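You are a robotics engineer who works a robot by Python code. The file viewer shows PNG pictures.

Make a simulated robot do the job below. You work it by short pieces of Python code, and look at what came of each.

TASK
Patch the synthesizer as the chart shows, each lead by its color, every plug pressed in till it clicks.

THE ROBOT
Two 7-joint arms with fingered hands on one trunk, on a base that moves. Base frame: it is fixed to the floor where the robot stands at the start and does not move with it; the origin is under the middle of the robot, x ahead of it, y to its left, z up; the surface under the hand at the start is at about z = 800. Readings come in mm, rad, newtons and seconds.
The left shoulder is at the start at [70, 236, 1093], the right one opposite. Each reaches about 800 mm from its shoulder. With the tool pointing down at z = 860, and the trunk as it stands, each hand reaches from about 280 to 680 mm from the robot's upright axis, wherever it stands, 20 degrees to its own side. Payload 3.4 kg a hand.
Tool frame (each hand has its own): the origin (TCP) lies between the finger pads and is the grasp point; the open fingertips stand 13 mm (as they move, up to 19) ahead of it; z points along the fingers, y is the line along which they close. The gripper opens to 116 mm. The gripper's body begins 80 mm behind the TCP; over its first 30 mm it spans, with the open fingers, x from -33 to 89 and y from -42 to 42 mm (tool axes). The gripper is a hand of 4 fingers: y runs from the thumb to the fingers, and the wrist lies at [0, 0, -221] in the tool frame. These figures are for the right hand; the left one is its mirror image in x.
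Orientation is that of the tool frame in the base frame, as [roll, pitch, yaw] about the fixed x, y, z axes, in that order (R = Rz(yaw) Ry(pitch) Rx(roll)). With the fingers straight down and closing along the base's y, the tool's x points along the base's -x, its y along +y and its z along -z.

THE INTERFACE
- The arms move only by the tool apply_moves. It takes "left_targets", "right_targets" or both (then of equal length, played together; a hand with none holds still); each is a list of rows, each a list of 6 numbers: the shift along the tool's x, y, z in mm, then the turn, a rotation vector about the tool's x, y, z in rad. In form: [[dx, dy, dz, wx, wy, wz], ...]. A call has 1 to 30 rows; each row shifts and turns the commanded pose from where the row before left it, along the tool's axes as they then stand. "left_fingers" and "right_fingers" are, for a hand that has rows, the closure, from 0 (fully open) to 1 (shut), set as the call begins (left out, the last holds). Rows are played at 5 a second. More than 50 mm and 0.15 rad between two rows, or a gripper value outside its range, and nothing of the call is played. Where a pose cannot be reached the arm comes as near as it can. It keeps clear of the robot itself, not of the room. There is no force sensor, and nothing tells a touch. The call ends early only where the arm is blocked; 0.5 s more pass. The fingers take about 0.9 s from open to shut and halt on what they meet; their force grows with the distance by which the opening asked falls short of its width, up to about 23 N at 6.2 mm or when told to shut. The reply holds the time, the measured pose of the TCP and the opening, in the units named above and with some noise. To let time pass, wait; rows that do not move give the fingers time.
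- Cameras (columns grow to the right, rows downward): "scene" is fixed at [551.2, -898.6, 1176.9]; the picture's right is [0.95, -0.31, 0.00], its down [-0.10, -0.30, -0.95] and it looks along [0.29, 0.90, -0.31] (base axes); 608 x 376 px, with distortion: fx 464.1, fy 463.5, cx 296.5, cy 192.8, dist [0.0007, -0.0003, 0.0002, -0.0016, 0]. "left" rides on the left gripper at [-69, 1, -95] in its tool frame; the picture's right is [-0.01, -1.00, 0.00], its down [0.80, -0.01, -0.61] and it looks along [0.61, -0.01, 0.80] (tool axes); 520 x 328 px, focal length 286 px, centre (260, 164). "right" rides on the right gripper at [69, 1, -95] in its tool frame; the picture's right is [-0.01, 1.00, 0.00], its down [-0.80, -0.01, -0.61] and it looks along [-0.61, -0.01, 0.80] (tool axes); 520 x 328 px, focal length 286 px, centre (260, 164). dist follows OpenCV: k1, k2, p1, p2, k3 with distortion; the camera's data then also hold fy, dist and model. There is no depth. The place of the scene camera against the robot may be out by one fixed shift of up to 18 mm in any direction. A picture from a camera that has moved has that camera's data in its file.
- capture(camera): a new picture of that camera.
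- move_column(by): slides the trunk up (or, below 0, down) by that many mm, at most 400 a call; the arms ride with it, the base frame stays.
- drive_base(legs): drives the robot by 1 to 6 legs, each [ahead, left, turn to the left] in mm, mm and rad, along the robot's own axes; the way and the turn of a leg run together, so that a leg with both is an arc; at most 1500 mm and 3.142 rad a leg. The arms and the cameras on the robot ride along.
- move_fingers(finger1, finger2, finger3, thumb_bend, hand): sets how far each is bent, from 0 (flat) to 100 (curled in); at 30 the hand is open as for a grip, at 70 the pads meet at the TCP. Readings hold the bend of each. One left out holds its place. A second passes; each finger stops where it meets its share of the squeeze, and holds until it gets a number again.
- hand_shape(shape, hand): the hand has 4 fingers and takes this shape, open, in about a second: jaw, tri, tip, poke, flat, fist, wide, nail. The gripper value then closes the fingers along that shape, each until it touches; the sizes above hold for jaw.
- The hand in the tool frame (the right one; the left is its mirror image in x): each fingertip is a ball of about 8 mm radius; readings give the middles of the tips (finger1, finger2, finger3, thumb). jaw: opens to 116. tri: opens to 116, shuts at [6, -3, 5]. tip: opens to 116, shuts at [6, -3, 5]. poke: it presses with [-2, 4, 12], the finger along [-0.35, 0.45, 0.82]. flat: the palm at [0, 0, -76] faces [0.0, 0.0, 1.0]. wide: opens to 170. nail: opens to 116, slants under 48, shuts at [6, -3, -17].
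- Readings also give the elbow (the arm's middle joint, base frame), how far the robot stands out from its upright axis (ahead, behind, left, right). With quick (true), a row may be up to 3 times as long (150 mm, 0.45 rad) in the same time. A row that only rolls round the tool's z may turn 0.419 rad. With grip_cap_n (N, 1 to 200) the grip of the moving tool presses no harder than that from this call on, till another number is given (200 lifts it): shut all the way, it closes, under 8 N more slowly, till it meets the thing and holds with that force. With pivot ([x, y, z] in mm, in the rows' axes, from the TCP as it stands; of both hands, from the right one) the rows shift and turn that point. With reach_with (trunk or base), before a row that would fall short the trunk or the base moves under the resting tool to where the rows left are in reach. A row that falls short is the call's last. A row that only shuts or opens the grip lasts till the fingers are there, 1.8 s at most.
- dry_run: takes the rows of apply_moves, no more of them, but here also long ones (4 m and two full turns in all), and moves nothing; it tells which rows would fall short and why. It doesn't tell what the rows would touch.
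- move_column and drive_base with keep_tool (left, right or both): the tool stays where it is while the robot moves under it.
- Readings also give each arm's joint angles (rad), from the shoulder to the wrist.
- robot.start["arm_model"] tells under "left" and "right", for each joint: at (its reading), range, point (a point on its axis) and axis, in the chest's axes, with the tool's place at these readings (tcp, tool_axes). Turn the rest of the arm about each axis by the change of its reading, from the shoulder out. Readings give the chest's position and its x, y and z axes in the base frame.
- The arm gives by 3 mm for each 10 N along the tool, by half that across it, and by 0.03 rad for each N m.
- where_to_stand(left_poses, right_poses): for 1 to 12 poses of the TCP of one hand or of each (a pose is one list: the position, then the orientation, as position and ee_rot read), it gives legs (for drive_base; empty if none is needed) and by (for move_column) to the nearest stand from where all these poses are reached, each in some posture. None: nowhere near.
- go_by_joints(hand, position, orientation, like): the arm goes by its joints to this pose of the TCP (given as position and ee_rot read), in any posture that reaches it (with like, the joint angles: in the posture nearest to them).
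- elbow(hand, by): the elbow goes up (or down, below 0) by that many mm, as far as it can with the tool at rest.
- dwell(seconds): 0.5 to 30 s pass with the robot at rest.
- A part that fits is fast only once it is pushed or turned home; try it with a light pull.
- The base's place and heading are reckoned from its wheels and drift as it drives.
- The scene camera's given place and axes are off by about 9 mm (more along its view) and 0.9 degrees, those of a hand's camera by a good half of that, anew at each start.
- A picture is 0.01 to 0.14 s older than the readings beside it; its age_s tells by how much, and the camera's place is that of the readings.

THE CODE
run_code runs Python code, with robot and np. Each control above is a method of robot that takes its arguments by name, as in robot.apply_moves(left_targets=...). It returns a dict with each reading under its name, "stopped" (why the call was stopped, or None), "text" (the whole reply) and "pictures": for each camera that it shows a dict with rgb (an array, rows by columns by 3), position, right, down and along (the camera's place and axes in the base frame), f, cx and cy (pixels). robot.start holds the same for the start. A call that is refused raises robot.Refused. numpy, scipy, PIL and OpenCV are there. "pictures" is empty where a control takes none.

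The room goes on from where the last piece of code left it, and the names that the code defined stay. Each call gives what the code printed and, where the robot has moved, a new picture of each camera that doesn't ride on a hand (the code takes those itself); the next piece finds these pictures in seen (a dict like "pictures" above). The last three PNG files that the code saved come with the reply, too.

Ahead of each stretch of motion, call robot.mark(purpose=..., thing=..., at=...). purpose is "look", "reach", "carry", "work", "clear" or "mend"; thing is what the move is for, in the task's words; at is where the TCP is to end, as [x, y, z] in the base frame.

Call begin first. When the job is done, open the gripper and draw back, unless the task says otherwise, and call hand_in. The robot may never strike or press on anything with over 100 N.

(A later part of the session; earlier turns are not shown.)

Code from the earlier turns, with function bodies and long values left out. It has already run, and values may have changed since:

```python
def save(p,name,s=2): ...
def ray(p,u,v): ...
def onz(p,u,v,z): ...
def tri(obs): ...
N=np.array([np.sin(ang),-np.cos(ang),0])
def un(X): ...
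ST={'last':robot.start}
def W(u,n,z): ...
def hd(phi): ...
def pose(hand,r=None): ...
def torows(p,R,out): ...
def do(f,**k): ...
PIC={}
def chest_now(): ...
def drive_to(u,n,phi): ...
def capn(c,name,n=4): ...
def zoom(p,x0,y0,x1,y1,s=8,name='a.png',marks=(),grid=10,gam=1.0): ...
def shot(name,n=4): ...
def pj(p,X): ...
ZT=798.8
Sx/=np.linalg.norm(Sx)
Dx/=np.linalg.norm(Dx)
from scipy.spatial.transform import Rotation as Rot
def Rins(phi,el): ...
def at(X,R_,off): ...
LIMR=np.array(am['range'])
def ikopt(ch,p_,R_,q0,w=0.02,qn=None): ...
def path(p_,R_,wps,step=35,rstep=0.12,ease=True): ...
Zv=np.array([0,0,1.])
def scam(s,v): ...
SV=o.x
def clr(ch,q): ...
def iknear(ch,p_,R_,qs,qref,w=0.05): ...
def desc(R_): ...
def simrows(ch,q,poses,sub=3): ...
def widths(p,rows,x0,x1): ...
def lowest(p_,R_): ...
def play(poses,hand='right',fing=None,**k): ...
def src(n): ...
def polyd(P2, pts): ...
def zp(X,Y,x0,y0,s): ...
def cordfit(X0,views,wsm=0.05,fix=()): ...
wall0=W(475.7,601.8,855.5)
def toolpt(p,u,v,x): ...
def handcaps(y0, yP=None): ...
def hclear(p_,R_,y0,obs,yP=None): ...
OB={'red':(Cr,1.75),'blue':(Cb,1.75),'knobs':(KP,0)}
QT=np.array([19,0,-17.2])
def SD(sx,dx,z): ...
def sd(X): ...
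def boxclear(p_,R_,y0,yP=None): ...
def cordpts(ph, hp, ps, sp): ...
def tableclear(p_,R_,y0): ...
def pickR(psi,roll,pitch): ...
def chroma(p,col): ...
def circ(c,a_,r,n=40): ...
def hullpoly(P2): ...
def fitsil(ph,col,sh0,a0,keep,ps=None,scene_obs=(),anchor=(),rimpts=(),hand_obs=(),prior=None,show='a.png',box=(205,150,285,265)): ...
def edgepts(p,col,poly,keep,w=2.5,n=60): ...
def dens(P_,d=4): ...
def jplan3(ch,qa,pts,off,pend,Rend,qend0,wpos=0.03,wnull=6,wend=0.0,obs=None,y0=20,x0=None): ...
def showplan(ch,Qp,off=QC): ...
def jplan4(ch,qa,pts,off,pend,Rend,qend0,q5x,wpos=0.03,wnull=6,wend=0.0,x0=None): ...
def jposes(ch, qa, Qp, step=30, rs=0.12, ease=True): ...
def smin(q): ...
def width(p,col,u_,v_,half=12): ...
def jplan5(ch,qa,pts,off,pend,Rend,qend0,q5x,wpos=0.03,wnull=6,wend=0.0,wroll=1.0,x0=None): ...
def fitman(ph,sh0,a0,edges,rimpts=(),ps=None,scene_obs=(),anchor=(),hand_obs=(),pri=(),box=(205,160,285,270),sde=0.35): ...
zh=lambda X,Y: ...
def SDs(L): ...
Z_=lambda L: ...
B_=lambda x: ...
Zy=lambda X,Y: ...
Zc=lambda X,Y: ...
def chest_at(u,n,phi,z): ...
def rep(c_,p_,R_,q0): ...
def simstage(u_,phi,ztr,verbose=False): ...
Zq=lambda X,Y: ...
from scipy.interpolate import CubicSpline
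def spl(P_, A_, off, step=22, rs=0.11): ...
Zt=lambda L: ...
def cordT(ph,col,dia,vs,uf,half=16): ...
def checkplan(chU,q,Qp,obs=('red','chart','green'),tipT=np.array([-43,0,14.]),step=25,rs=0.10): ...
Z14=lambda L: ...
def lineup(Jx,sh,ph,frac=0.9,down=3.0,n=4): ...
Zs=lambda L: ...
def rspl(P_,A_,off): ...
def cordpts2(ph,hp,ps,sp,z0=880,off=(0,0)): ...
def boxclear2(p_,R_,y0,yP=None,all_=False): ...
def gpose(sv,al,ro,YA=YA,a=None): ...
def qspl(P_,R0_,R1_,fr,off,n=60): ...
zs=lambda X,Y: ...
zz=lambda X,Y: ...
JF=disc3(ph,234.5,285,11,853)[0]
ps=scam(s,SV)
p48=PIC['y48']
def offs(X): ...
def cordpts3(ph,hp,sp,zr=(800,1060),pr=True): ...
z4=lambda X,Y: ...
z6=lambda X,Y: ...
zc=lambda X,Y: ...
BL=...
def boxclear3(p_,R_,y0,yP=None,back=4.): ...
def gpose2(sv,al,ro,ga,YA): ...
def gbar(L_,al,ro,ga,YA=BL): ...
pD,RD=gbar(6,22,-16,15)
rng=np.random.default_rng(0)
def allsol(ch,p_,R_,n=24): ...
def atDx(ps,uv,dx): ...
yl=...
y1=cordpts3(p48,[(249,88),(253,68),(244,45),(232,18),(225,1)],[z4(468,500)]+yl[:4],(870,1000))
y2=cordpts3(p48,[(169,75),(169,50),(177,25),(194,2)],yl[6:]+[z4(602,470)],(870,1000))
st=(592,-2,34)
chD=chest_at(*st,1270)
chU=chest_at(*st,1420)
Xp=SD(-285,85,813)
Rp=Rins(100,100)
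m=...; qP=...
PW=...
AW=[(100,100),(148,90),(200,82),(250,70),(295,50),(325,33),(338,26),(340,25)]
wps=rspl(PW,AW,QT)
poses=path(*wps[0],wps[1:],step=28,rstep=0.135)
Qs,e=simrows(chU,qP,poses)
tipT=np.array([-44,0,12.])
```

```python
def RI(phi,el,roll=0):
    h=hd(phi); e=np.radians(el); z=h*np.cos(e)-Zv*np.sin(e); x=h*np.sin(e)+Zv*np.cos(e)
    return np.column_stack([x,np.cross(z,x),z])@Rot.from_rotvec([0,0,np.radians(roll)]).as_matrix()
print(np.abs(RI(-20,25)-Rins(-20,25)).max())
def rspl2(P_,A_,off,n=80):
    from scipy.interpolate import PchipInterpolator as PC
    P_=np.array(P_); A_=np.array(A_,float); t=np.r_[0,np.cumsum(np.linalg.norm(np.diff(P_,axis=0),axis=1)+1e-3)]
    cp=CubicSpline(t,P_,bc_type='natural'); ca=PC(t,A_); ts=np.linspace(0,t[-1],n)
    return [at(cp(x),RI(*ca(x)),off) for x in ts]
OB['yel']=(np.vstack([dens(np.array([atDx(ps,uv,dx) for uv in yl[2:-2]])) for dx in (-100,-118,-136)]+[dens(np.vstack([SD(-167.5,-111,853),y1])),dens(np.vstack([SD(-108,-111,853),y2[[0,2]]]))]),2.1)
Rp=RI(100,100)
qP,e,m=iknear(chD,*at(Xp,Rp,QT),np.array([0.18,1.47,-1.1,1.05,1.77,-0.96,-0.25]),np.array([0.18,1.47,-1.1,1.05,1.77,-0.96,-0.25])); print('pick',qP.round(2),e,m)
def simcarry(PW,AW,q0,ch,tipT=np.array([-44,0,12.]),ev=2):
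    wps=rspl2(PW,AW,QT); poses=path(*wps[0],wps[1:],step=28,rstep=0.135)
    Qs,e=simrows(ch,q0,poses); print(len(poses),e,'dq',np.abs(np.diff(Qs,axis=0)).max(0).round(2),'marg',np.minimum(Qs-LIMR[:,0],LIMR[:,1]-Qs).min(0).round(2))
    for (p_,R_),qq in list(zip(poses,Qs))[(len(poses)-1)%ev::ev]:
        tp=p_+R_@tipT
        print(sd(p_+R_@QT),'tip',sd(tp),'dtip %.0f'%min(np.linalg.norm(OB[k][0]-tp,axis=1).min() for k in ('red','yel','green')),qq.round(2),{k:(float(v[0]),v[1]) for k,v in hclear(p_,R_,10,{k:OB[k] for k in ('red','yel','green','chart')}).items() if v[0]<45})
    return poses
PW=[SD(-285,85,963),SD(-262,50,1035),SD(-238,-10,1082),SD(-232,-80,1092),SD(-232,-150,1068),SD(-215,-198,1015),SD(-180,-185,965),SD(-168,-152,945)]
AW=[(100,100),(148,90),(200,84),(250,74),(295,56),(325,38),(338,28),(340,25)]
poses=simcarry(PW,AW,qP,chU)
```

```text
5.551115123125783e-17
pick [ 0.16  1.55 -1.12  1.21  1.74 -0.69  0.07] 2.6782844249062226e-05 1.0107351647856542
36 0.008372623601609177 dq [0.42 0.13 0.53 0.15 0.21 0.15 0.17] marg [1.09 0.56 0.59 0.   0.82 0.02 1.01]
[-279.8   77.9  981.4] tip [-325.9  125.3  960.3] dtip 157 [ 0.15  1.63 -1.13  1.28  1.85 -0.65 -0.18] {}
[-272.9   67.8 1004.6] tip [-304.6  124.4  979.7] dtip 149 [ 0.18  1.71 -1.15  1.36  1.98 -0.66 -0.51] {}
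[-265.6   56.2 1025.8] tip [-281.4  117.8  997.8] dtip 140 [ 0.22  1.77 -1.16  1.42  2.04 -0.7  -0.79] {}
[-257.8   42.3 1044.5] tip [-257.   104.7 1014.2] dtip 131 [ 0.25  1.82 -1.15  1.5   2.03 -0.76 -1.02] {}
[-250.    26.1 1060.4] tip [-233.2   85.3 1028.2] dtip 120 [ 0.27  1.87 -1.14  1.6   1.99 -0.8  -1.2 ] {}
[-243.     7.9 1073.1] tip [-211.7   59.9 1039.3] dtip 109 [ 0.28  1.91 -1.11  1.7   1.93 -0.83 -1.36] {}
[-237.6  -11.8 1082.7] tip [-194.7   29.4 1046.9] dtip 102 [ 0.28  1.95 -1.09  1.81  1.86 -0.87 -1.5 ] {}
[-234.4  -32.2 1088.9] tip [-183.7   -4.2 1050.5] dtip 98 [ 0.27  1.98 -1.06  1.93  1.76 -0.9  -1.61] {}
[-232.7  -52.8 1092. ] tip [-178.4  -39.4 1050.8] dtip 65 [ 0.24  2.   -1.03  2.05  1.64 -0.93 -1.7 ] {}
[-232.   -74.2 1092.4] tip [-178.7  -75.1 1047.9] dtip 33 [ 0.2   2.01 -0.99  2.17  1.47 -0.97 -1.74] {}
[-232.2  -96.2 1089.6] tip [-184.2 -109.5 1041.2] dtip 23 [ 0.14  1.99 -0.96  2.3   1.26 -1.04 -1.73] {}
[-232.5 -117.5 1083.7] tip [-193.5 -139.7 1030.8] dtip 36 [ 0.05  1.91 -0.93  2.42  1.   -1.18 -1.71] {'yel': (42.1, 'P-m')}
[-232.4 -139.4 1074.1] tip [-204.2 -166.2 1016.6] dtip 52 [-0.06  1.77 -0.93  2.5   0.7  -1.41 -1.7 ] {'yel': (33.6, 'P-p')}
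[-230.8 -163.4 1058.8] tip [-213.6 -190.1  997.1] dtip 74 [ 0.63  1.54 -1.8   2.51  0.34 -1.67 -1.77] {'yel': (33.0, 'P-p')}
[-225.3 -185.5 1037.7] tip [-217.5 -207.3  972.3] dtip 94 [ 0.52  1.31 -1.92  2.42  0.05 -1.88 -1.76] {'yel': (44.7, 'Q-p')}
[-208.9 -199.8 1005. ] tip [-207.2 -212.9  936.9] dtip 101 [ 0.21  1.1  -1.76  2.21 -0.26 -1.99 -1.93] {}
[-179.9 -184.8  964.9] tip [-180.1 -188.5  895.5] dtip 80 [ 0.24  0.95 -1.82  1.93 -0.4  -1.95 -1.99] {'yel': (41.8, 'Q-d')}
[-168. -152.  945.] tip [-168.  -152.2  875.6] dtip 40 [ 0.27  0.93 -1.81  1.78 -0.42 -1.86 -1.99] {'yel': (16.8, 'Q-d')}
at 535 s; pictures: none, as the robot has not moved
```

```python
PW=[SD(-285,85,963),SD(-277,50,1015),SD(-265,-10,1047),SD(-259,-80,1052),SD(-252,-140,1035),SD(-226,-186,998),SD(-186,-183,960),SD(-168,-155,945)]
AW=[(100,100),(148,92),(200,86),(250,80),(295,66),(325,45),(338,30),(340,25)]
pD,RD=gbar(6,22,-10,20)
for st in [(592,-2,34),(600,-15,38),(612,-5,44)]:
    chD=chest_at(*st,1270); chU=chest_at(*st,1420)
    q0=np.array([0.18,1.47,-1.1,1.05,1.77,-0.96,-0.25])
    print(st,'drag',[np.round(x,2) for x in iknear(chD,pD,RD,q0,q0)])
    qP,e,m=iknear(chD,*at(Xp,Rp,QT),q0,q0); print('pick',qP.round(2),e,m)
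    poses=simcarry(PW,AW,qP,chU,ev=3)
```

```text
(592, -2, 34) drag [array([ 0.13,  1.56, -1.15,  1.17,  1.84, -0.77, -0.27]), np.float64(0.0), np.float64(1.01)]
pick [ 0.16  1.55 -1.12  1.21  1.74 -0.69  0.07] 2.6782844249062226e-05 1.0107351647856542
36 0.00019861980625986473 dq [0.04 0.12 0.05 0.15 0.16 0.14 0.17] marg [0.98 0.56 1.15 0.06 0.81 0.19 0.85]
[-282.3   72.9  984.7] tip [-321.5  125.9  962.9] dtip 155 [ 0.15  1.66 -1.15  1.31  1.9  -0.62 -0.33] {}
[-278.4   55.9 1008.7] tip [-293.9  118.5  982.8] dtip 140 [ 0.19  1.75 -1.19  1.41  2.03 -0.63 -0.8 ] {}
[-273.3   34.  1027.8] tip [-263.8   96.3  998.6] dtip 118 [ 0.23  1.82 -1.21  1.52  2.04 -0.66 -1.16] {}
[-267.9    7.4 1041.4] tip [-235.8   60.  1009.4] dtip 88 [ 0.25  1.88 -1.21  1.66  1.96 -0.69 -1.43] {}
[-263.4  -22.6 1049.9] tip [-214.7   12.8 1015.3] dtip 61 [ 0.24  1.94 -1.19  1.83  1.82 -0.7  -1.63] {}
[-260.6  -54.6 1053.2] tip [-203.5  -41.1 1016.1] dtip 55 [ 0.2   1.99 -1.17  2.01  1.61 -0.69 -1.75] {}
[-258.6  -86.2 1051.2] tip [-203.   -95.3 1010.6] dtip 30 [ 0.13  2.01 -1.14  2.19  1.29 -0.72 -1.78] {}
[-256.2 -114.3 1044.9] tip [-212.  -141.3  998.6] dtip 49 [ 0.06  1.95 -1.13  2.34  0.89 -0.87 -1.74] {'yel': (23.7, 'P-p')}
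[-250.9 -144.4 1032.8] tip [-223.9 -179.6  979.5] dtip 78 [-0.04  1.77 -1.15  2.45  0.45 -1.18 -1.74] {'yel': (16.0, 'P-p')}
[-238.1 -174.5 1012.6] tip [-228.  -204.6  950.8] dtip 103 [-0.16  1.43 -1.24  2.4  -0.02 -1.6  -1.89] {'yel': (29.6, 'Q-p')}
[-205.  -190.8  977.1] tip [-204.5 -204.7  909. ] dtip 99 [-0.15  1.09 -1.38  2.1  -0.47 -1.82 -2.1 ] {}
[-168. -155.  945.] tip [-168.  -155.2  875.6] dtip 43 [-0.06  0.93 -1.41  1.78 -0.62 -1.77 -2.15] {'yel': (19.0, 'Q-d')}
(600, -15, 38) drag [array([ 0.06,  1.57, -1.21,  1.07,  2.06, -0.72, -0.42]), np.float64(0.0), np.float64(0.8)]
pick [ 0.1   1.58 -1.18  1.12  1.98 -0.62 -0.09] 3.377658723108952e-05 0.88732007671838
36 0.00018343902189906302 dq [0.04 0.13 0.04 0.15 0.16 0.16 0.18] marg [0.98 0.49 1.13 0.07 0.58 0.19 0.95]
[-282.3   72.9  984.7] tip [-321.5  125.9  962.9] dtip 155 [ 0.1   1.68 -1.23  1.23  2.16 -0.56 -0.52] {}
[-278.4   55.9 1008.7] tip [-293.9  118.5  982.8] dtip 140 [ 0.17  1.77 -1.3   1.33  2.28 -0.58 -0.99] {}
[-273.3   34.  1027.8] tip [-263.8   96.3  998.6] dtip 118 [ 0.22  1.85 -1.32  1.45  2.26 -0.62 -1.34] {}
[-267.9    7.4 1041.4] tip [-235.8   60.  1009.4] dtip 88 [ 0.24  1.92 -1.31  1.6   2.15 -0.64 -1.59] {}
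[-263.4  -22.6 1049.9] tip [-214.7   12.8 1015.3] dtip 61 [ 0.22  1.99 -1.29  1.78  1.98 -0.63 -1.77] {}
[-260.6  -54.6 1053.2] tip [-203.5  -41.1 1016.1] dtip 55 [ 0.17  2.05 -1.25  1.97  1.75 -0.59 -1.87] {}
[-258.6  -86.2 1051.2] tip [-203.   -95.3 1010.6] dtip 30 [ 0.08  2.07 -1.21  2.15  1.37 -0.58 -1.83] {}
[-256.2 -114.3 1044.9] tip [-212.  -141.3  998.6] dtip 49 [ 0.03  2.02 -1.21  2.31  0.88 -0.73 -1.71] {'yel': (23.7, 'P-p')}
[-250.9 -144.4 1032.8] tip [-223.9 -179.6  979.5] dtip 78 [-0.04  1.86 -1.24  2.43  0.42 -1.06 -1.66] {'yel': (16.0, 'P-p')}
[-238.1 -174.5 1012.6] tip [-228.  -204.6  950.8] dtip 103 [-0.16  1.51 -1.3   2.39 -0.01 -1.53 -1.77] {'yel': (29.6, 'Q-p')}
[-205.  -190.8  977.1] tip [-204.5 -204.7  909. ] dtip 99 [-0.16  1.14 -1.41  2.1  -0.42 -1.8  -1.99] {}
[-168. -155.  945.] tip [-168.  -155.2  875.6] dtip 43 [-0.07  0.99 -1.42  1.79 -0.56 -1.78 -2.06] {'yel': (19.0, 'Q-d')}
(612, -5, 44) drag [array([-0.03,  1.61, -1.44,  1.05,  2.56, -0.57, -0.71]), np.float64(0.0), np.float64(0.31)]
pick [ 0.05  1.64 -1.45  1.11  2.49 -0.46 -0.41] 0.00017509040731139564 0.3704068194801535
36 0.00018304609132405143 dq [0.11 0.14 0.06 0.15 0.32 0.18 0.21] marg [1.04 0.4  0.92 0.07 0.13 0.11 0.92]
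[-282.3   72.9  984.7] tip [-321.5  125.9  962.9] dtip 155 [ 0.13  1.73 -1.54  1.21  2.69 -0.45 -0.9 ] {}
[-278.4   55.9 1008.7] tip [-293.9  118.5  982.8] dtip 140 [ 0.25  1.82 -1.62  1.31  2.72 -0.49 -1.34] {}
[-273.3   34.  1027.8] tip [-263.8   96.3  998.6] dtip 118 [ 0.3   1.91 -1.62  1.44  2.61 -0.53 -1.64] {}
[-267.9    7.4 1041.4] tip [-235.8   60.  1009.4] dtip 88 [ 0.3   1.99 -1.59  1.6   2.45 -0.53 -1.87] {}
[-263.4  -22.6 1049.9] tip [-214.7   12.8 1015.3] dtip 61 [ 0.25  2.07 -1.53  1.78  2.25 -0.48 -2.02] {}
[-260.6  -54.6 1053.2] tip [-203.5  -41.1 1016.1] dtip 55 [ 0.12  2.13 -1.46  1.98  1.97 -0.38 -2.08] {}
[-258.6  -86.2 1051.2] tip [-203.   -95.3 1010.6] dtip 30 [-0.11  2.17 -1.33  2.16  1.32 -0.27 -1.72] {}
[-256.2 -114.3 1044.9] tip [-212.  -141.3  998.6] dtip 49 [ 0.04  2.1  -1.44  2.33  0.67 -0.56 -1.5 ] {'yel': (23.7, 'P-p')}
[-250.9 -144.4 1032.8] tip [-223.9 -179.6  979.5] dtip 78 [ 0.02  1.91 -1.52  2.44  0.24 -0.97 -1.46] {'yel': (16.0, 'P-p')}
[-238.1 -174.5 1012.6] tip [-228.  -204.6  950.8] dtip 103 [-0.07  1.55 -1.57  2.39 -0.08 -1.5  -1.56] {'yel': (29.6, 'Q-p')}
[-205.  -190.8  977.1] tip [-204.5 -204.7  909. ] dtip 99 [-0.07  1.16 -1.63  2.09 -0.34 -1.85 -1.75] {}
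[-168. -155.  945.] tip [-168.  -155.2  875.6] dtip 43 [-0.01  1.01 -1.63  1.78 -0.42 -1.86 -1.83] {'yel': (19.0, 'Q-d')}
at 535 s; pictures: none, as the robot has not moved
```

```python
robot.mark(purpose='reach',thing='blue lead, free plug',at=[float(x) for x in pD])
r=drive_to(592,-2,34)
ph=shot('b50'); s=capn('scene','s_b50'); save(ph,'a.png'); save(s,'b.png')
p0,R0=pose('right'); print(un(p0),desc(R0),r['right_joint angles'],r['chest position'])
```

```text
[-28.8  -28.42] -0.553705972839036
t 536.7 stopped None base [457.9, 374.8, -0.29] chest [459.6, 376.3, 1420.6]
left p [1073.8  536.3 1429.8] un [1172.    258.98 1429.8 ] gap 115.7 q [1.29, 1.728, -1.175, 2.084, -1.054, 0.255, -1.991] elb un [1044.4  -244.15 1439.2 ]
right p [289.2   0.9 934.9] un [225.32 181.3  934.9 ] gap 34.8 q [-0.867, 0.677, -0.845, 1.716, 2.438, 1.897, 1.262] elb un [ 216.78  144.02 1260.4 ]
base un [591.72  -3.11   0.  ] 34.38422394120613 [592.0, 263.0, 574.0, 467.0]
[225.32 181.3  934.9 ] [-54.17  23.25  -7.22] [-0.867, 0.677, -0.845, 1.716, 2.438, 1.897, 1.262] [459.6, 376.3, 1420.6]
at 537 s; pictures: scene, a.png, b.png
```

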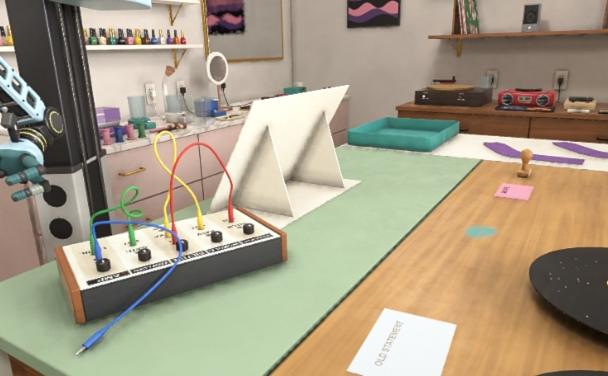

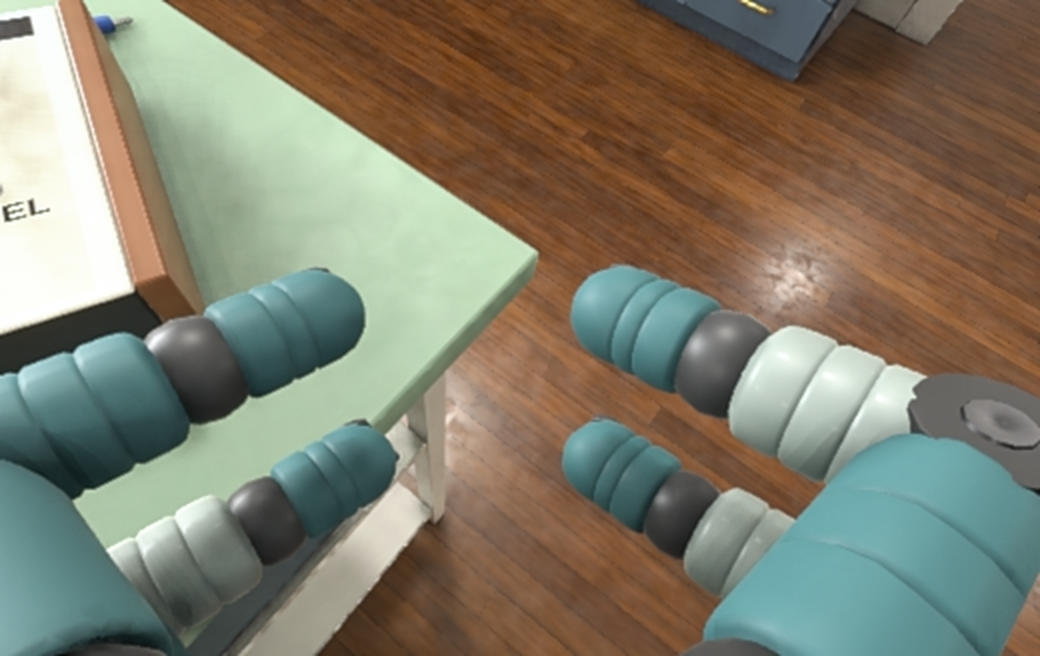

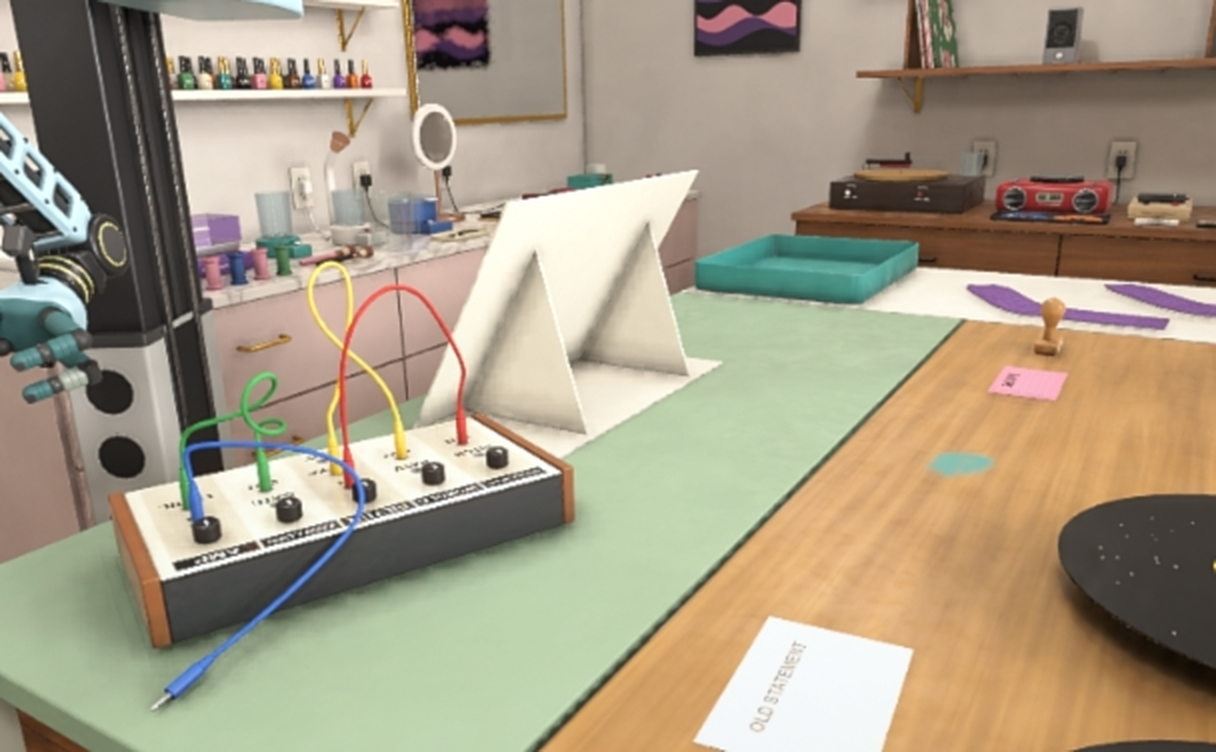

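```python
q=np.array(ST['last']['right_joint angles']); ch=chest_now()
pe=pD+205*Zv; q0=np.array([0.13,1.7,-1.15,1.3,1.84,-0.7,-0.27])
qe,e,m=iknear(ch,pe,RD,q0,q0); print(qe.round(2),e,m)
pts_=[W(205,225,965),W(185,285,990),W(168,345,1005),W(158,405,1012),W(156,465,1014)]
Qp=jplan4(ch,q,pts_,QT,pe,RD,qe,2.1,wend=0.5)
showplan(ch,Qp,QT)
poses=checkplan(ch,q,Qp,obs=('red','yel','green','blueup'),step=32,rs=0.125)
print(robot.dry_run(right_targets=torows(p0,R0,poses)[:30])['text'])
```

```text
[ 0.14  1.74 -1.18  1.33  1.92 -0.78 -0.27] 1.0888345918030282e-05 0.8229653518742137
[-0.89  1.14 -1.12  1.86  2.34  1.61  0.75] [206. 226. 965.] z [-0.37  0.68 -0.63] x [0.39 0.73 0.56]
[-0.87  1.61 -1.23  2.    2.27  1.27  0.32] [184. 285. 988.] z [-0.15  0.56 -0.81] x [0.9  0.42 0.12]
[-0.85  1.97 -1.17  2.02  2.25  0.79  0.06] [ 167.  345. 1003.] z [-0.14  0.34 -0.93] x [ 0.99 -0.04 -0.16]
[-0.86  2.15 -1.    1.89  2.18  0.27 -0.01] [ 157.  405. 1010.] z [-0.23  0.11 -0.97] x [ 0.9  -0.35 -0.25]
[-0.69  2.07 -0.86  1.66  2.12 -0.25 -0.11] [ 155.  466. 1013.] z [-0.3  -0.03 -0.95] x [ 0.86 -0.45 -0.25]
[-0.53  1.85 -0.74  1.33  2.24 -0.64 -0.4 ] [ 158.  518. 1014.] z [-0.19 -0.1  -0.98] x [ 0.9  -0.41 -0.13]
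28 8.889156174276163e-05 [-0.35  1.81 -0.84  1.33  2.12 -0.69 -0.34] dq [0.25 0.12 0.06 0.19 0.24 0.36 0.21] marg [0.18 0.37 1.39 0.49 0.43 0.13 1.77]
[233. 182. 958.] tip [224. 176. 889.] d red 318 [-0.87  0.7  -0.86  1.72  2.43  1.88  1.23] [479. 393. 384.] {}
[226. 196. 957.] tip [213. 182. 891.] d red 318 [-0.88  0.81 -0.93  1.76  2.41  1.81  1.1 ] [479. 416. 398.] {}
[220. 207. 959.] tip [200. 187. 895.] d red 321 [-0.89  0.92 -1.    1.79  2.38  1.74  0.97] [479. 438. 410.] {}
[212. 217. 961.] tip [184. 194. 902.] d red 324 [-0.9   1.04 -1.05  1.83  2.35  1.67  0.84] [480. 459. 420.] {}
[205. 229. 966.] tip [167. 204. 912.] d red 325 [-0.91  1.16 -1.1   1.87  2.33  1.59  0.71] [480. 477. 428.] {}
[197. 244. 972.] tip [151. 222. 925.] d red 323 [-0.91  1.29 -1.14  1.91  2.31  1.5   0.59] [480. 490. 433.] {}
[191. 262. 979.] tip [137. 245. 939.] d red 316 [-0.92  1.43 -1.16  1.95  2.29  1.41  0.46] [479. 496. 437.] {}
[185. 282. 987.] tip [126. 272. 953.] d red 308 [-0.92  1.58 -1.18  1.99  2.27  1.29  0.34] [479. 492. 440.] {}
[179. 304. 993.] tip [116. 302. 966.] d red 300 [-0.93  1.73 -1.17  2.02  2.27  1.15  0.23] [478. 486. 443.] {}
[172. 328. 999.] tip [107. 335. 977.] d red 293 [-0.93  1.88 -1.14  2.03  2.26  0.96  0.14] [478. 476. 447.] {}
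[ 164.  355. 1005.] tip [ 99. 371. 987.] d red 288 [-0.95  2.03 -1.09  2.01  2.24  0.74  0.08] [476. 464. 450.] {}
[ 158.  389. 1009.] tip [ 94. 412. 994.] d red 283 [-0.98  2.16 -1.    1.94  2.18  0.47  0.08] [474. 446. 441.] {}
[ 156.  441. 1012.] tip [ 94. 468. 998.] d red 279 [-0.71  2.1  -0.94  1.77  1.85 -0.08  0.19] [480. 423. 421.] {}
[ 155.  505. 1014.] tip [ 92. 528. 995.] d red 287 [-0.4   1.87 -0.86  1.43  2.05 -0.59 -0.24] [481. 438. 434.] {}
every row is in reach
right fingertips at the last pose, as now bent (base frame): [[470.0, -315.0, 1009.0], [453.0, -349.0, 1014.0], [409.0, -325.0, 1022.0], [426.0, -292.0, 1017.0]]
at 537 s; pictures: scene
```

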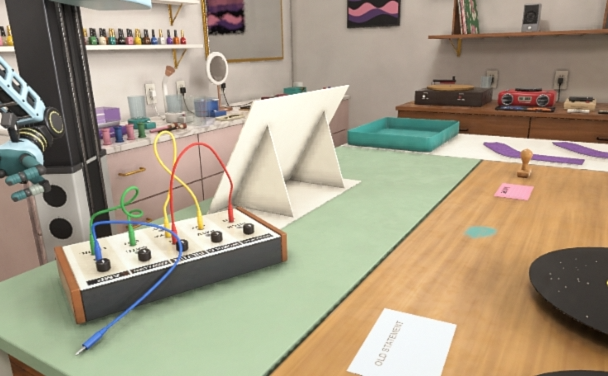

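```python
robot.mark(purpose='reach',thing='blue lead, free plug',at=[float(x) for x in pD])
r=play(poses,fing=0.78,grip_cap_n=6)
ph=shot('b51'); s=capn('scene','s_b51'); save(ph,'a.png'); save(s,'b.png'); print(desc(ph['R']),desc(RD),r['chest position'],un(np.array(r['right_elbow'])))
```

```text
t 543.7 None [136.4 525.2 999.4] [137.2 523.5 999.8] [-0.499, 1.848, -0.764, 1.344, 2.225, -0.628, -0.386]
[-118.69   77.79  127.86] [-118.96   77.75  127.49] [460.1, 373.1, 1422.8] [ 239.62  378.31 1459.9 ]
at 544 s; pictures: scene, a.png, b.png
```

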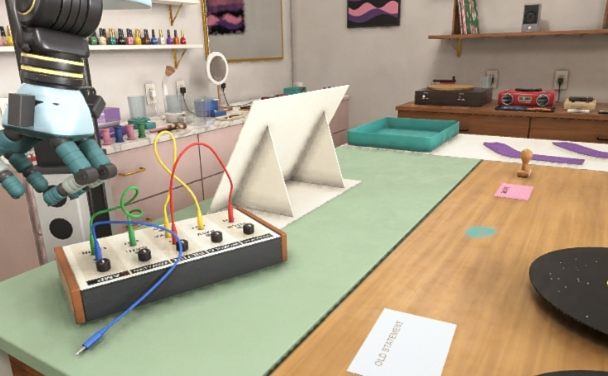

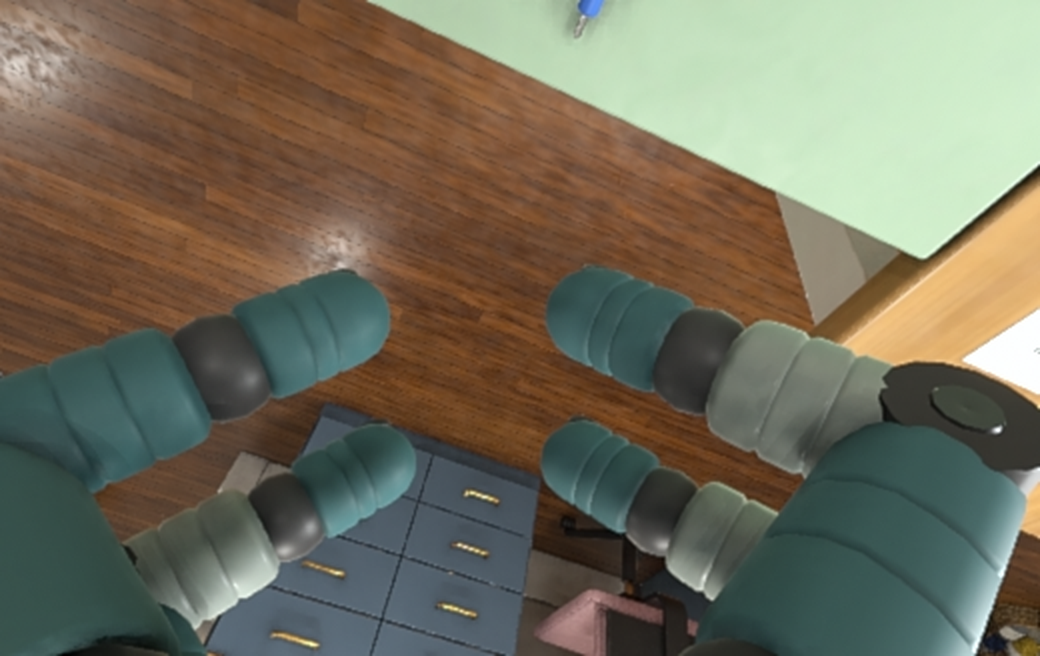

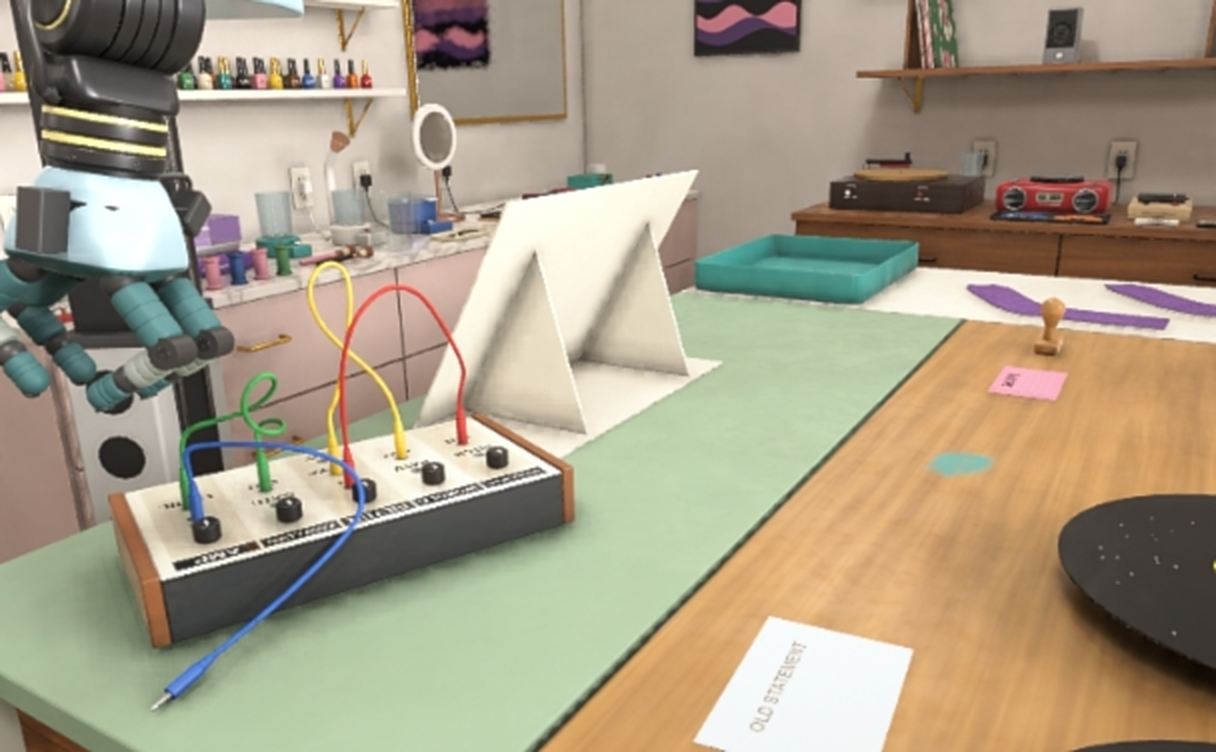

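```python
t_=onz(ph,288.5,19,ZT+1); print('tip',sd(t_),un(t_).round(1),'expected',sd(BL[0]))
print('table edge',[un(onz(ph,*uv,ZT)).round(1) for uv in [(190,2),(300,52),(458,129)]])
pb=PIC['b50']; print('corner b50',un(onz(pb,268.5,126.5,ZT)).round(1),'tip b50',sd(onz(pb,65,10.5,ZT+1)),'cheek front',sd(onz(pb,83,138,855.5)))
p0,R0=pose('right')
for dz in (100,130,150):
    print(dz,boxclear3(p0-dz*Zv,R0,21),{k:(float(v[0]),v[1]) for k,v in hclear(p0-dz*Zv,R0,21,{k:OB[k] for k in ('green','knobs2','blueup')}).items()})
```

```text
tip [-340.2   78.6  799.8] [133.8 530.7 799.8] expected [-352.    70.   800.5]
table edge [array([107.2, 441.2, 798.8]), array([110.9, 554.9, 798.8]), array([112.1, 751.4, 798.8])]
corner b50 [105.8 230.9 798.8] tip b50 [-338.5   70.3  799.8] cheek front [-332.2 -171.9  855.5]
100 [(64.9, 'Q-d'), (64.9, 'Q-n')] {'green': (32.2, 'cam'), 'knobs2': (89.0, 'Q-d'), 'blueup': (84.9, 'cam')}
130 [(42.7, 'Q-d'), (45.6, 'Q-m')] {'green': (14.0, 'cam'), 'knobs2': (77.7, 'Q-m'), 'blueup': (65.3, 'cam')}
150 [(30.7, 'Q-m'), (32.1, 'Q-d')] {'green': (5.5, 'cam'), 'knobs2': (66.0, 'cam'), 'blueup': (53.3, 'cam')}
at 544 s; pictures: none, as the robot has not moved
```

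```python
r=do(robot.move_column,by=-150); print(r['stopped'],r['chest position'])
ph=shot('b52'); s=capn('scene','s_b52'); save(ph,'a.png'); zoom(s,0,130,200,376,4,'b.png'); print(un(ph['t']),desc(ph['R']))
```

```text
None [458.8, 373.6, 1272.1]
zoom b.png px = 0-0.5+X/4, 130-0.5+Y/4
[137.36 523.88 850.26] [-118.8    77.85  127.8 ]
at 546 s; pictures: scene, a.png, b.png
```

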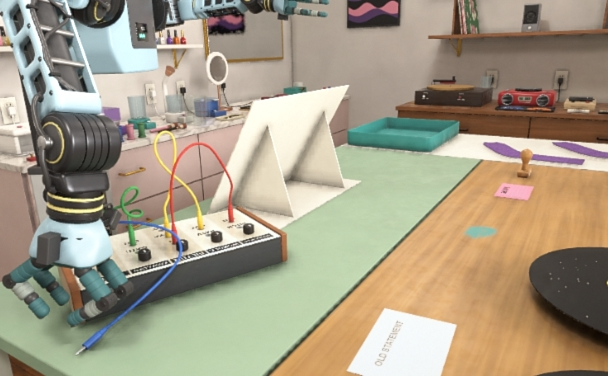

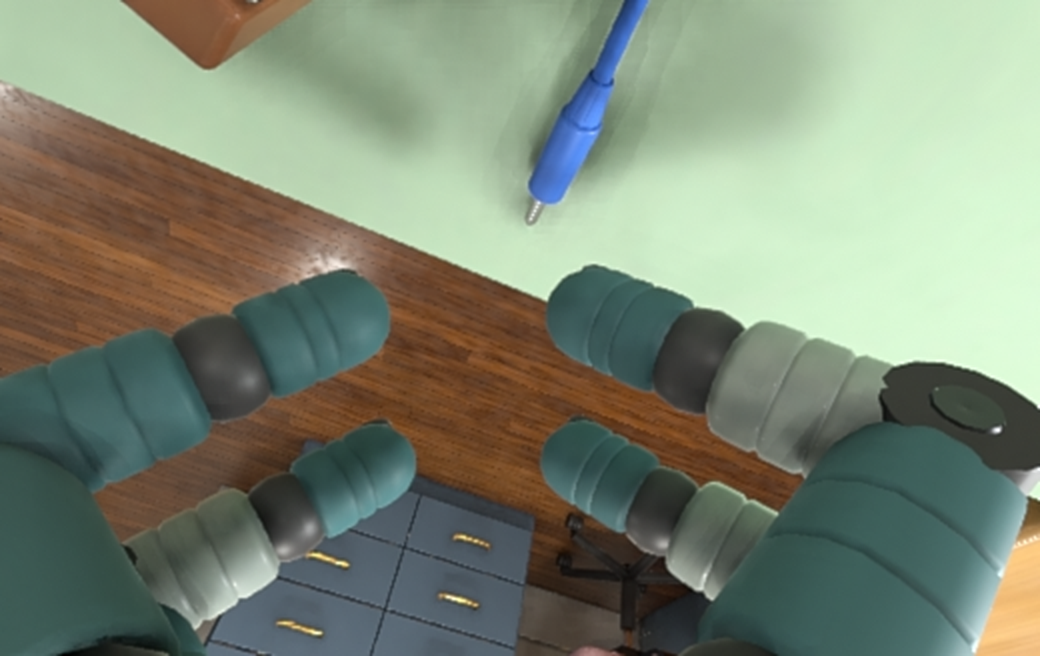

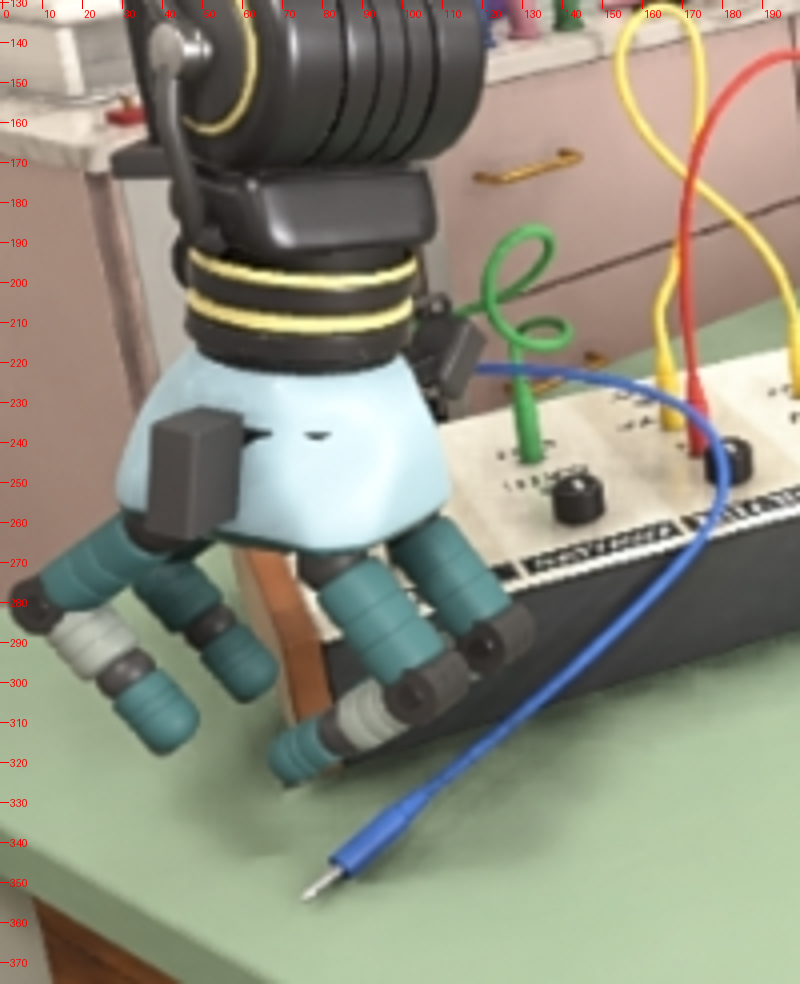

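```python
zoom(ph,245,0,335,125,8,'a.png',gam=0.8)
ps=scam(s,SV)
Xk=onz(ph,104,35,855.5); print('cheek outer rear corner',sd(Xk),pj(ps,Xk)); Xk2=onz(ph,124,3,855.5); print('inner',sd(Xk2),pj(ps,Xk2))
tipb=onz(ph,265.3,111,ZT+1.5); print('tip',sd(tipb),pj(ps,tipb),'seen (75.3,353.7)')
ob=np.array([75.5,353.5])-pj(ps,tipb); print(ob)
for nm,hu,su in [('bot',(273.3,95.5),(84.9,346.4)),('sh',(290.5,57.5),(99.5,333.3)),('rel',(300.5,39),(105.4,328.1))]:
    X,e=tri([(ph,*hu),(ps,*(np.array(su)-ob))]); print(nm,sd(X),e)
```

```text
zoom a.png px = 245-0.5+X/8, 0-0.5+Y/8
cheek outer rear corner [-327.8    6.3  855.5] [ 73.43 291.35]
inner [-315.2    6.2  855.5] [ 83.58 288.6 ]
tip [-339.4   76.9  800.3] [ 79.34 357.18] seen (75.3,353.7)
[-3.84 -3.68]
bot [-327.8   71.4  802.6] [array([ 0.9, -0.5]), array([-0.4, -0.1])]
sh [-307.1   59.7  806.8] [array([ 0.5, -0.3]), array([-0.2, -0. ])]
rel [-298.4   55.4  808.8] [array([ 0.1, -0.1]), array([-0., -0.])]
at 546 s; pictures: a.png
```

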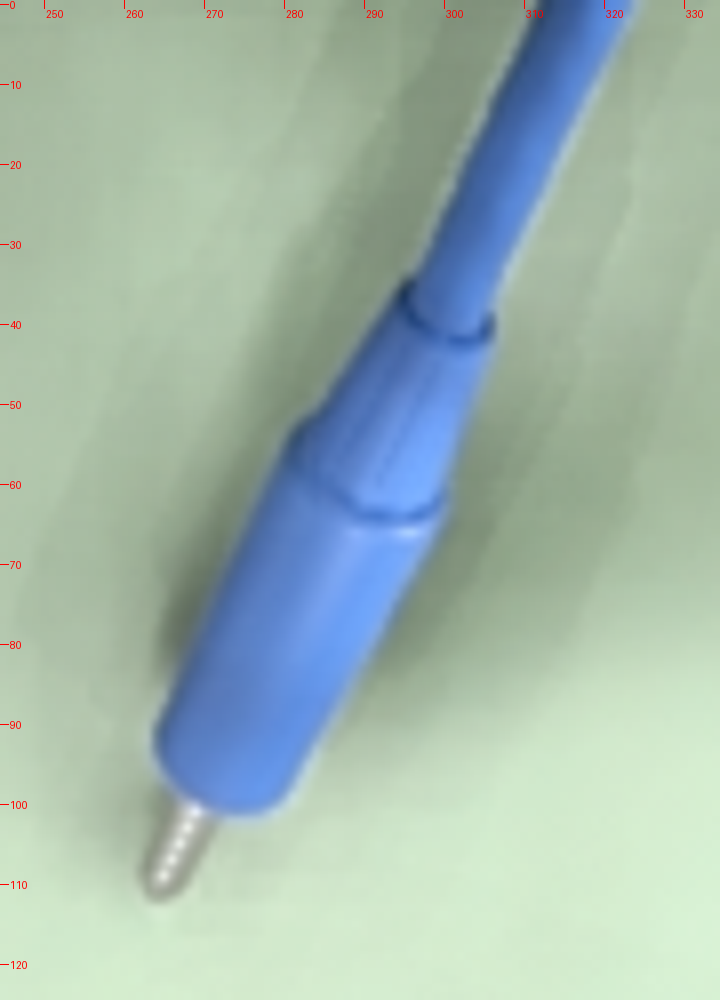

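```python
def boxclear4(p_,R_,y0,yP=None,back=6.5,right=-328.5):
    res=[]
    for a,b,r,n in handcaps(y0,yP):
        X=p_+(a+np.linspace(0,1,6)[:,None]*(b-a))@R_.T; Y=X-wall0
        d=np.stack([np.maximum(np.maximum(Y@Sx-22,right-Y@Sx),0),np.maximum(np.maximum(Y@Dx-back,-178-Y@Dx),0),np.maximum(X[:,2]-856,0)],1)
        res.append((round(float(np.linalg.norm(d,axis=1).min()-r),1),n))
    res.sort(); return res[:2]
shf=11*Sx+5*Dx
BL2=dens(np.vstack([SD(-340,77.3,800.3),SD(-327.8,71.2,803.3),SD(-307,59.7,807.3),SD(-298,55.2,809),BL[64:]+shf]),1.0)
OB2={k:(OB[k][0]+shf,OB[k][1]) for k in ('green','knobs2','blueup')}
for ga in (10,18,25):
  for ro in (0,-6,-12):
    p_,R_=gbar(8,20,ro,ga,BL2); p_=p_+Zv*(0.7-tableclear(p_,R_,17)[0])
    print(ga,ro,'Qz %.1f'%(p_+R_@QT)[2],boxclear4(p_,R_,17),{k:(float(v[0]),v[1]) for k,v in hclear(p_,R_,17,OB2).items()})
```

```text
10 0 Qz 811.1 [(4.7, 'Q-p'), (9.8, 'Q-m')] {'green': (24.9, 'cam'), 'knobs2': (27.3, 'cam'), 'blueup': (38.5, 'cam')}
10 -6 Qz 812.4 [(6.6, 'Q-p'), (10.5, 'Q-m')] {'green': (26.9, 'cam'), 'knobs2': (33.5, 'cam'), 'blueup': (41.3, 'cam')}
10 -12 Qz 813.5 [(8.6, 'Q-p'), (11.3, 'Q-m')] {'green': (30.4, 'cam'), 'knobs2': (39.4, 'cam'), 'blueup': (41.2, 'cam')}
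18 0 Qz 811.1 [(11.1, 'Q-p'), (11.7, 'cam')] {'green': (23.5, 'cam'), 'knobs2': (19.9, 'cam'), 'blueup': (34.7, 'cam')}
18 -6 Qz 812.4 [(12.7, 'Q-p'), (14.2, 'cam')] {'green': (23.2, 'cam'), 'knobs2': (25.6, 'cam'), 'blueup': (36.7, 'cam')}
18 -12 Qz 813.5 [(14.6, 'Q-p'), (16.2, 'cam')] {'green': (24.6, 'cam'), 'knobs2': (30.9, 'cam'), 'blueup': (38.5, 'cam')}
25 0 Qz 811.1 [(10.6, 'cam'), (15.9, 'Q-p')] {'green': (25.4, 'cam'), 'knobs2': (14.4, 'cam'), 'blueup': (32.3, 'cam')}
25 -6 Qz 812.4 [(12.3, 'cam'), (17.8, 'Q-p')] {'green': (22.8, 'cam'), 'knobs2': (19.3, 'cam'), 'blueup': (33.5, 'cam')}
25 -12 Qz 813.5 [(13.5, 'cam'), (20.1, 'Q-p')] {'green': (21.9, 'cam'), 'knobs2': (23.9, 'cam'), 'blueup': (34.8, 'cam')}
at 546 s; pictures: none, as the robot has not moved
```

```python
pD,RD=gbar(8,20,0,16,BL2); pD=pD+Zv*(809.7-(pD+RD@QT)[2])
print(boxclear4(pD,RD,19),desc(RD))
p0,R0=pose('right'); dd=p0-ph['t']
poses=path(p0,R0,[(pD+dd+22*Zv,RD),(pD+dd,RD)],step=13,rstep=0.07)
for p_,R_ in poses: print(sd(p_+R_@QT),boxclear4(p_,R_,20)[0],{k:(float(v[0]),v[1]) for k,v in hclear(p_,R_,20,OB2).items() if v[0]<25})
robot.mark(purpose='reach',thing='blue lead, free plug',at=[float(x) for x in pD])
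r=play(poses,fing=0.8)
ph=shot('b53'); s=capn('scene','s_b53'); save(ph,'a.png'); zoom(s,0,220,200,376,5,'b.png'); print(sd(B_(QT)),r['right_fingertips'],pj(ph,BL2[[0,14,38,50]]))
```

```text
[(9.3, 'Q-p'), (10.9, 'cam')] [ -69.82   79.55 -180.  ]
[-322.    59.1  859.2] (28.7, 'Q-m') {'green': (5.9, 'cam')}
[-318.8   61.2  848.5] (22.5, 'Q-m') {'green': (5.1, 'cam')}
[-315.6   63.4  837.7] (17.4, 'Q-p') {'green': (8.8, 'cam')}
[-313.7   64.6  826.6] (12.0, 'Q-p') {'green': (14.7, 'cam')}
[-313.7   64.6  815.3] (10.0, 'Q-p') {'green': (21.4, 'cam'), 'knobs2': (24.7, 'cam')}
[-313.7   64.6  809.6] (9.9, 'Q-p') {'green': (24.9, 'cam'), 'knobs2': (21.9, 'cam')}
t 547.9 None [143.7 535.5 796.5] [143.3 536.5 796.2] [-0.595, 1.684, -0.63, 1.302, 1.983, -0.44, -0.171]
zoom b.png px = 0-0.5+X/5, 220-0.5+Y/5
[-314.2   63.7  810.5] [[18.7, 19.9, -18.1], [-18.9, 20.1, -17.3], [-19.2, -19.9, -16.5], [19.8, -20.4, -18.2]] [[218.98 185.05]
 [225.73 170.75]
 [238.68 134.14]
 [248.87 110.3 ]]
at 548 s; pictures: scene, a.png, b.png
```

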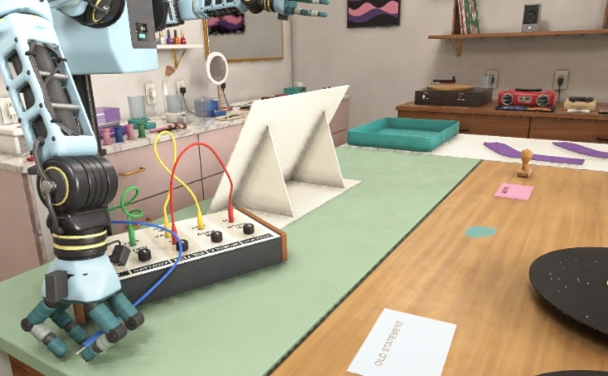

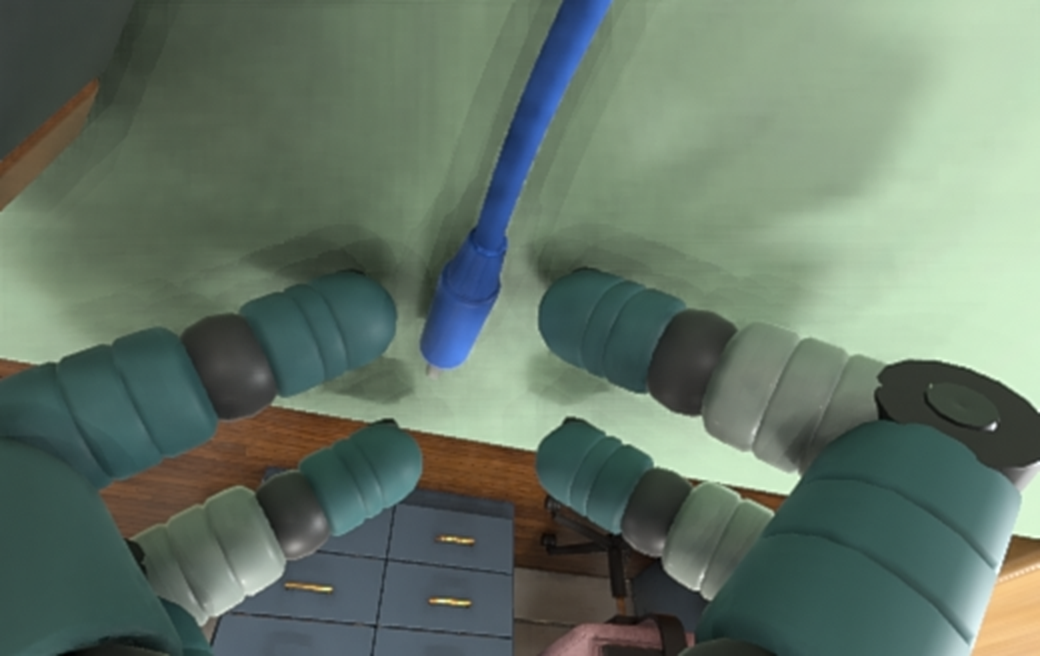

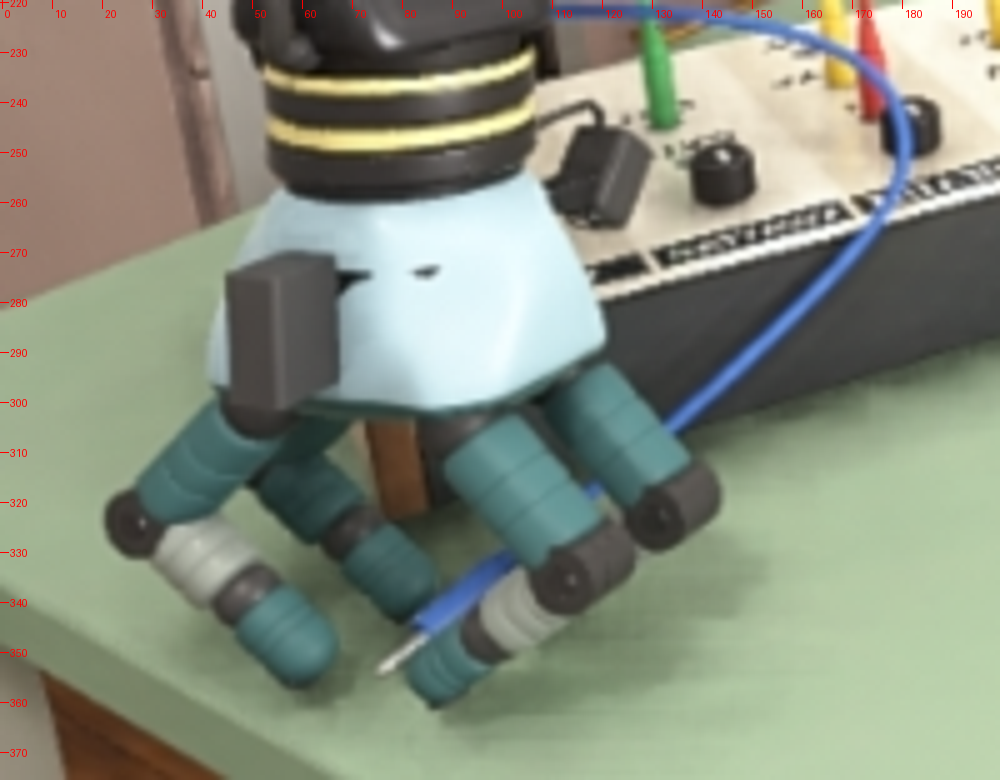

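```python
robot.mark(purpose='carry',thing='blue lead, free plug, away from the wall',at=[float(x) for x in ph['t']+42*N])
r=do(robot.apply_moves,right_targets=[[0,0,0.6,0,0,0],[0]*6],right_fingers=1.0,grip_cap_n=6); print(r['right_fingertips'])
ph=shot('b54'); save(ph,'a.png')
T=np.array(r['right_fingertips']); print('Q gap',T[0,1]-T[3,1])
```

```text
[[19.1, 12.3, -18.1], [-19.2, 7.2, -17.5], [-18.9, -6.4, -17.0], [19.5, -11.9, -17.8]]
Q gap 24.200000000000003
at 549 s; pictures: scene, a.png
```

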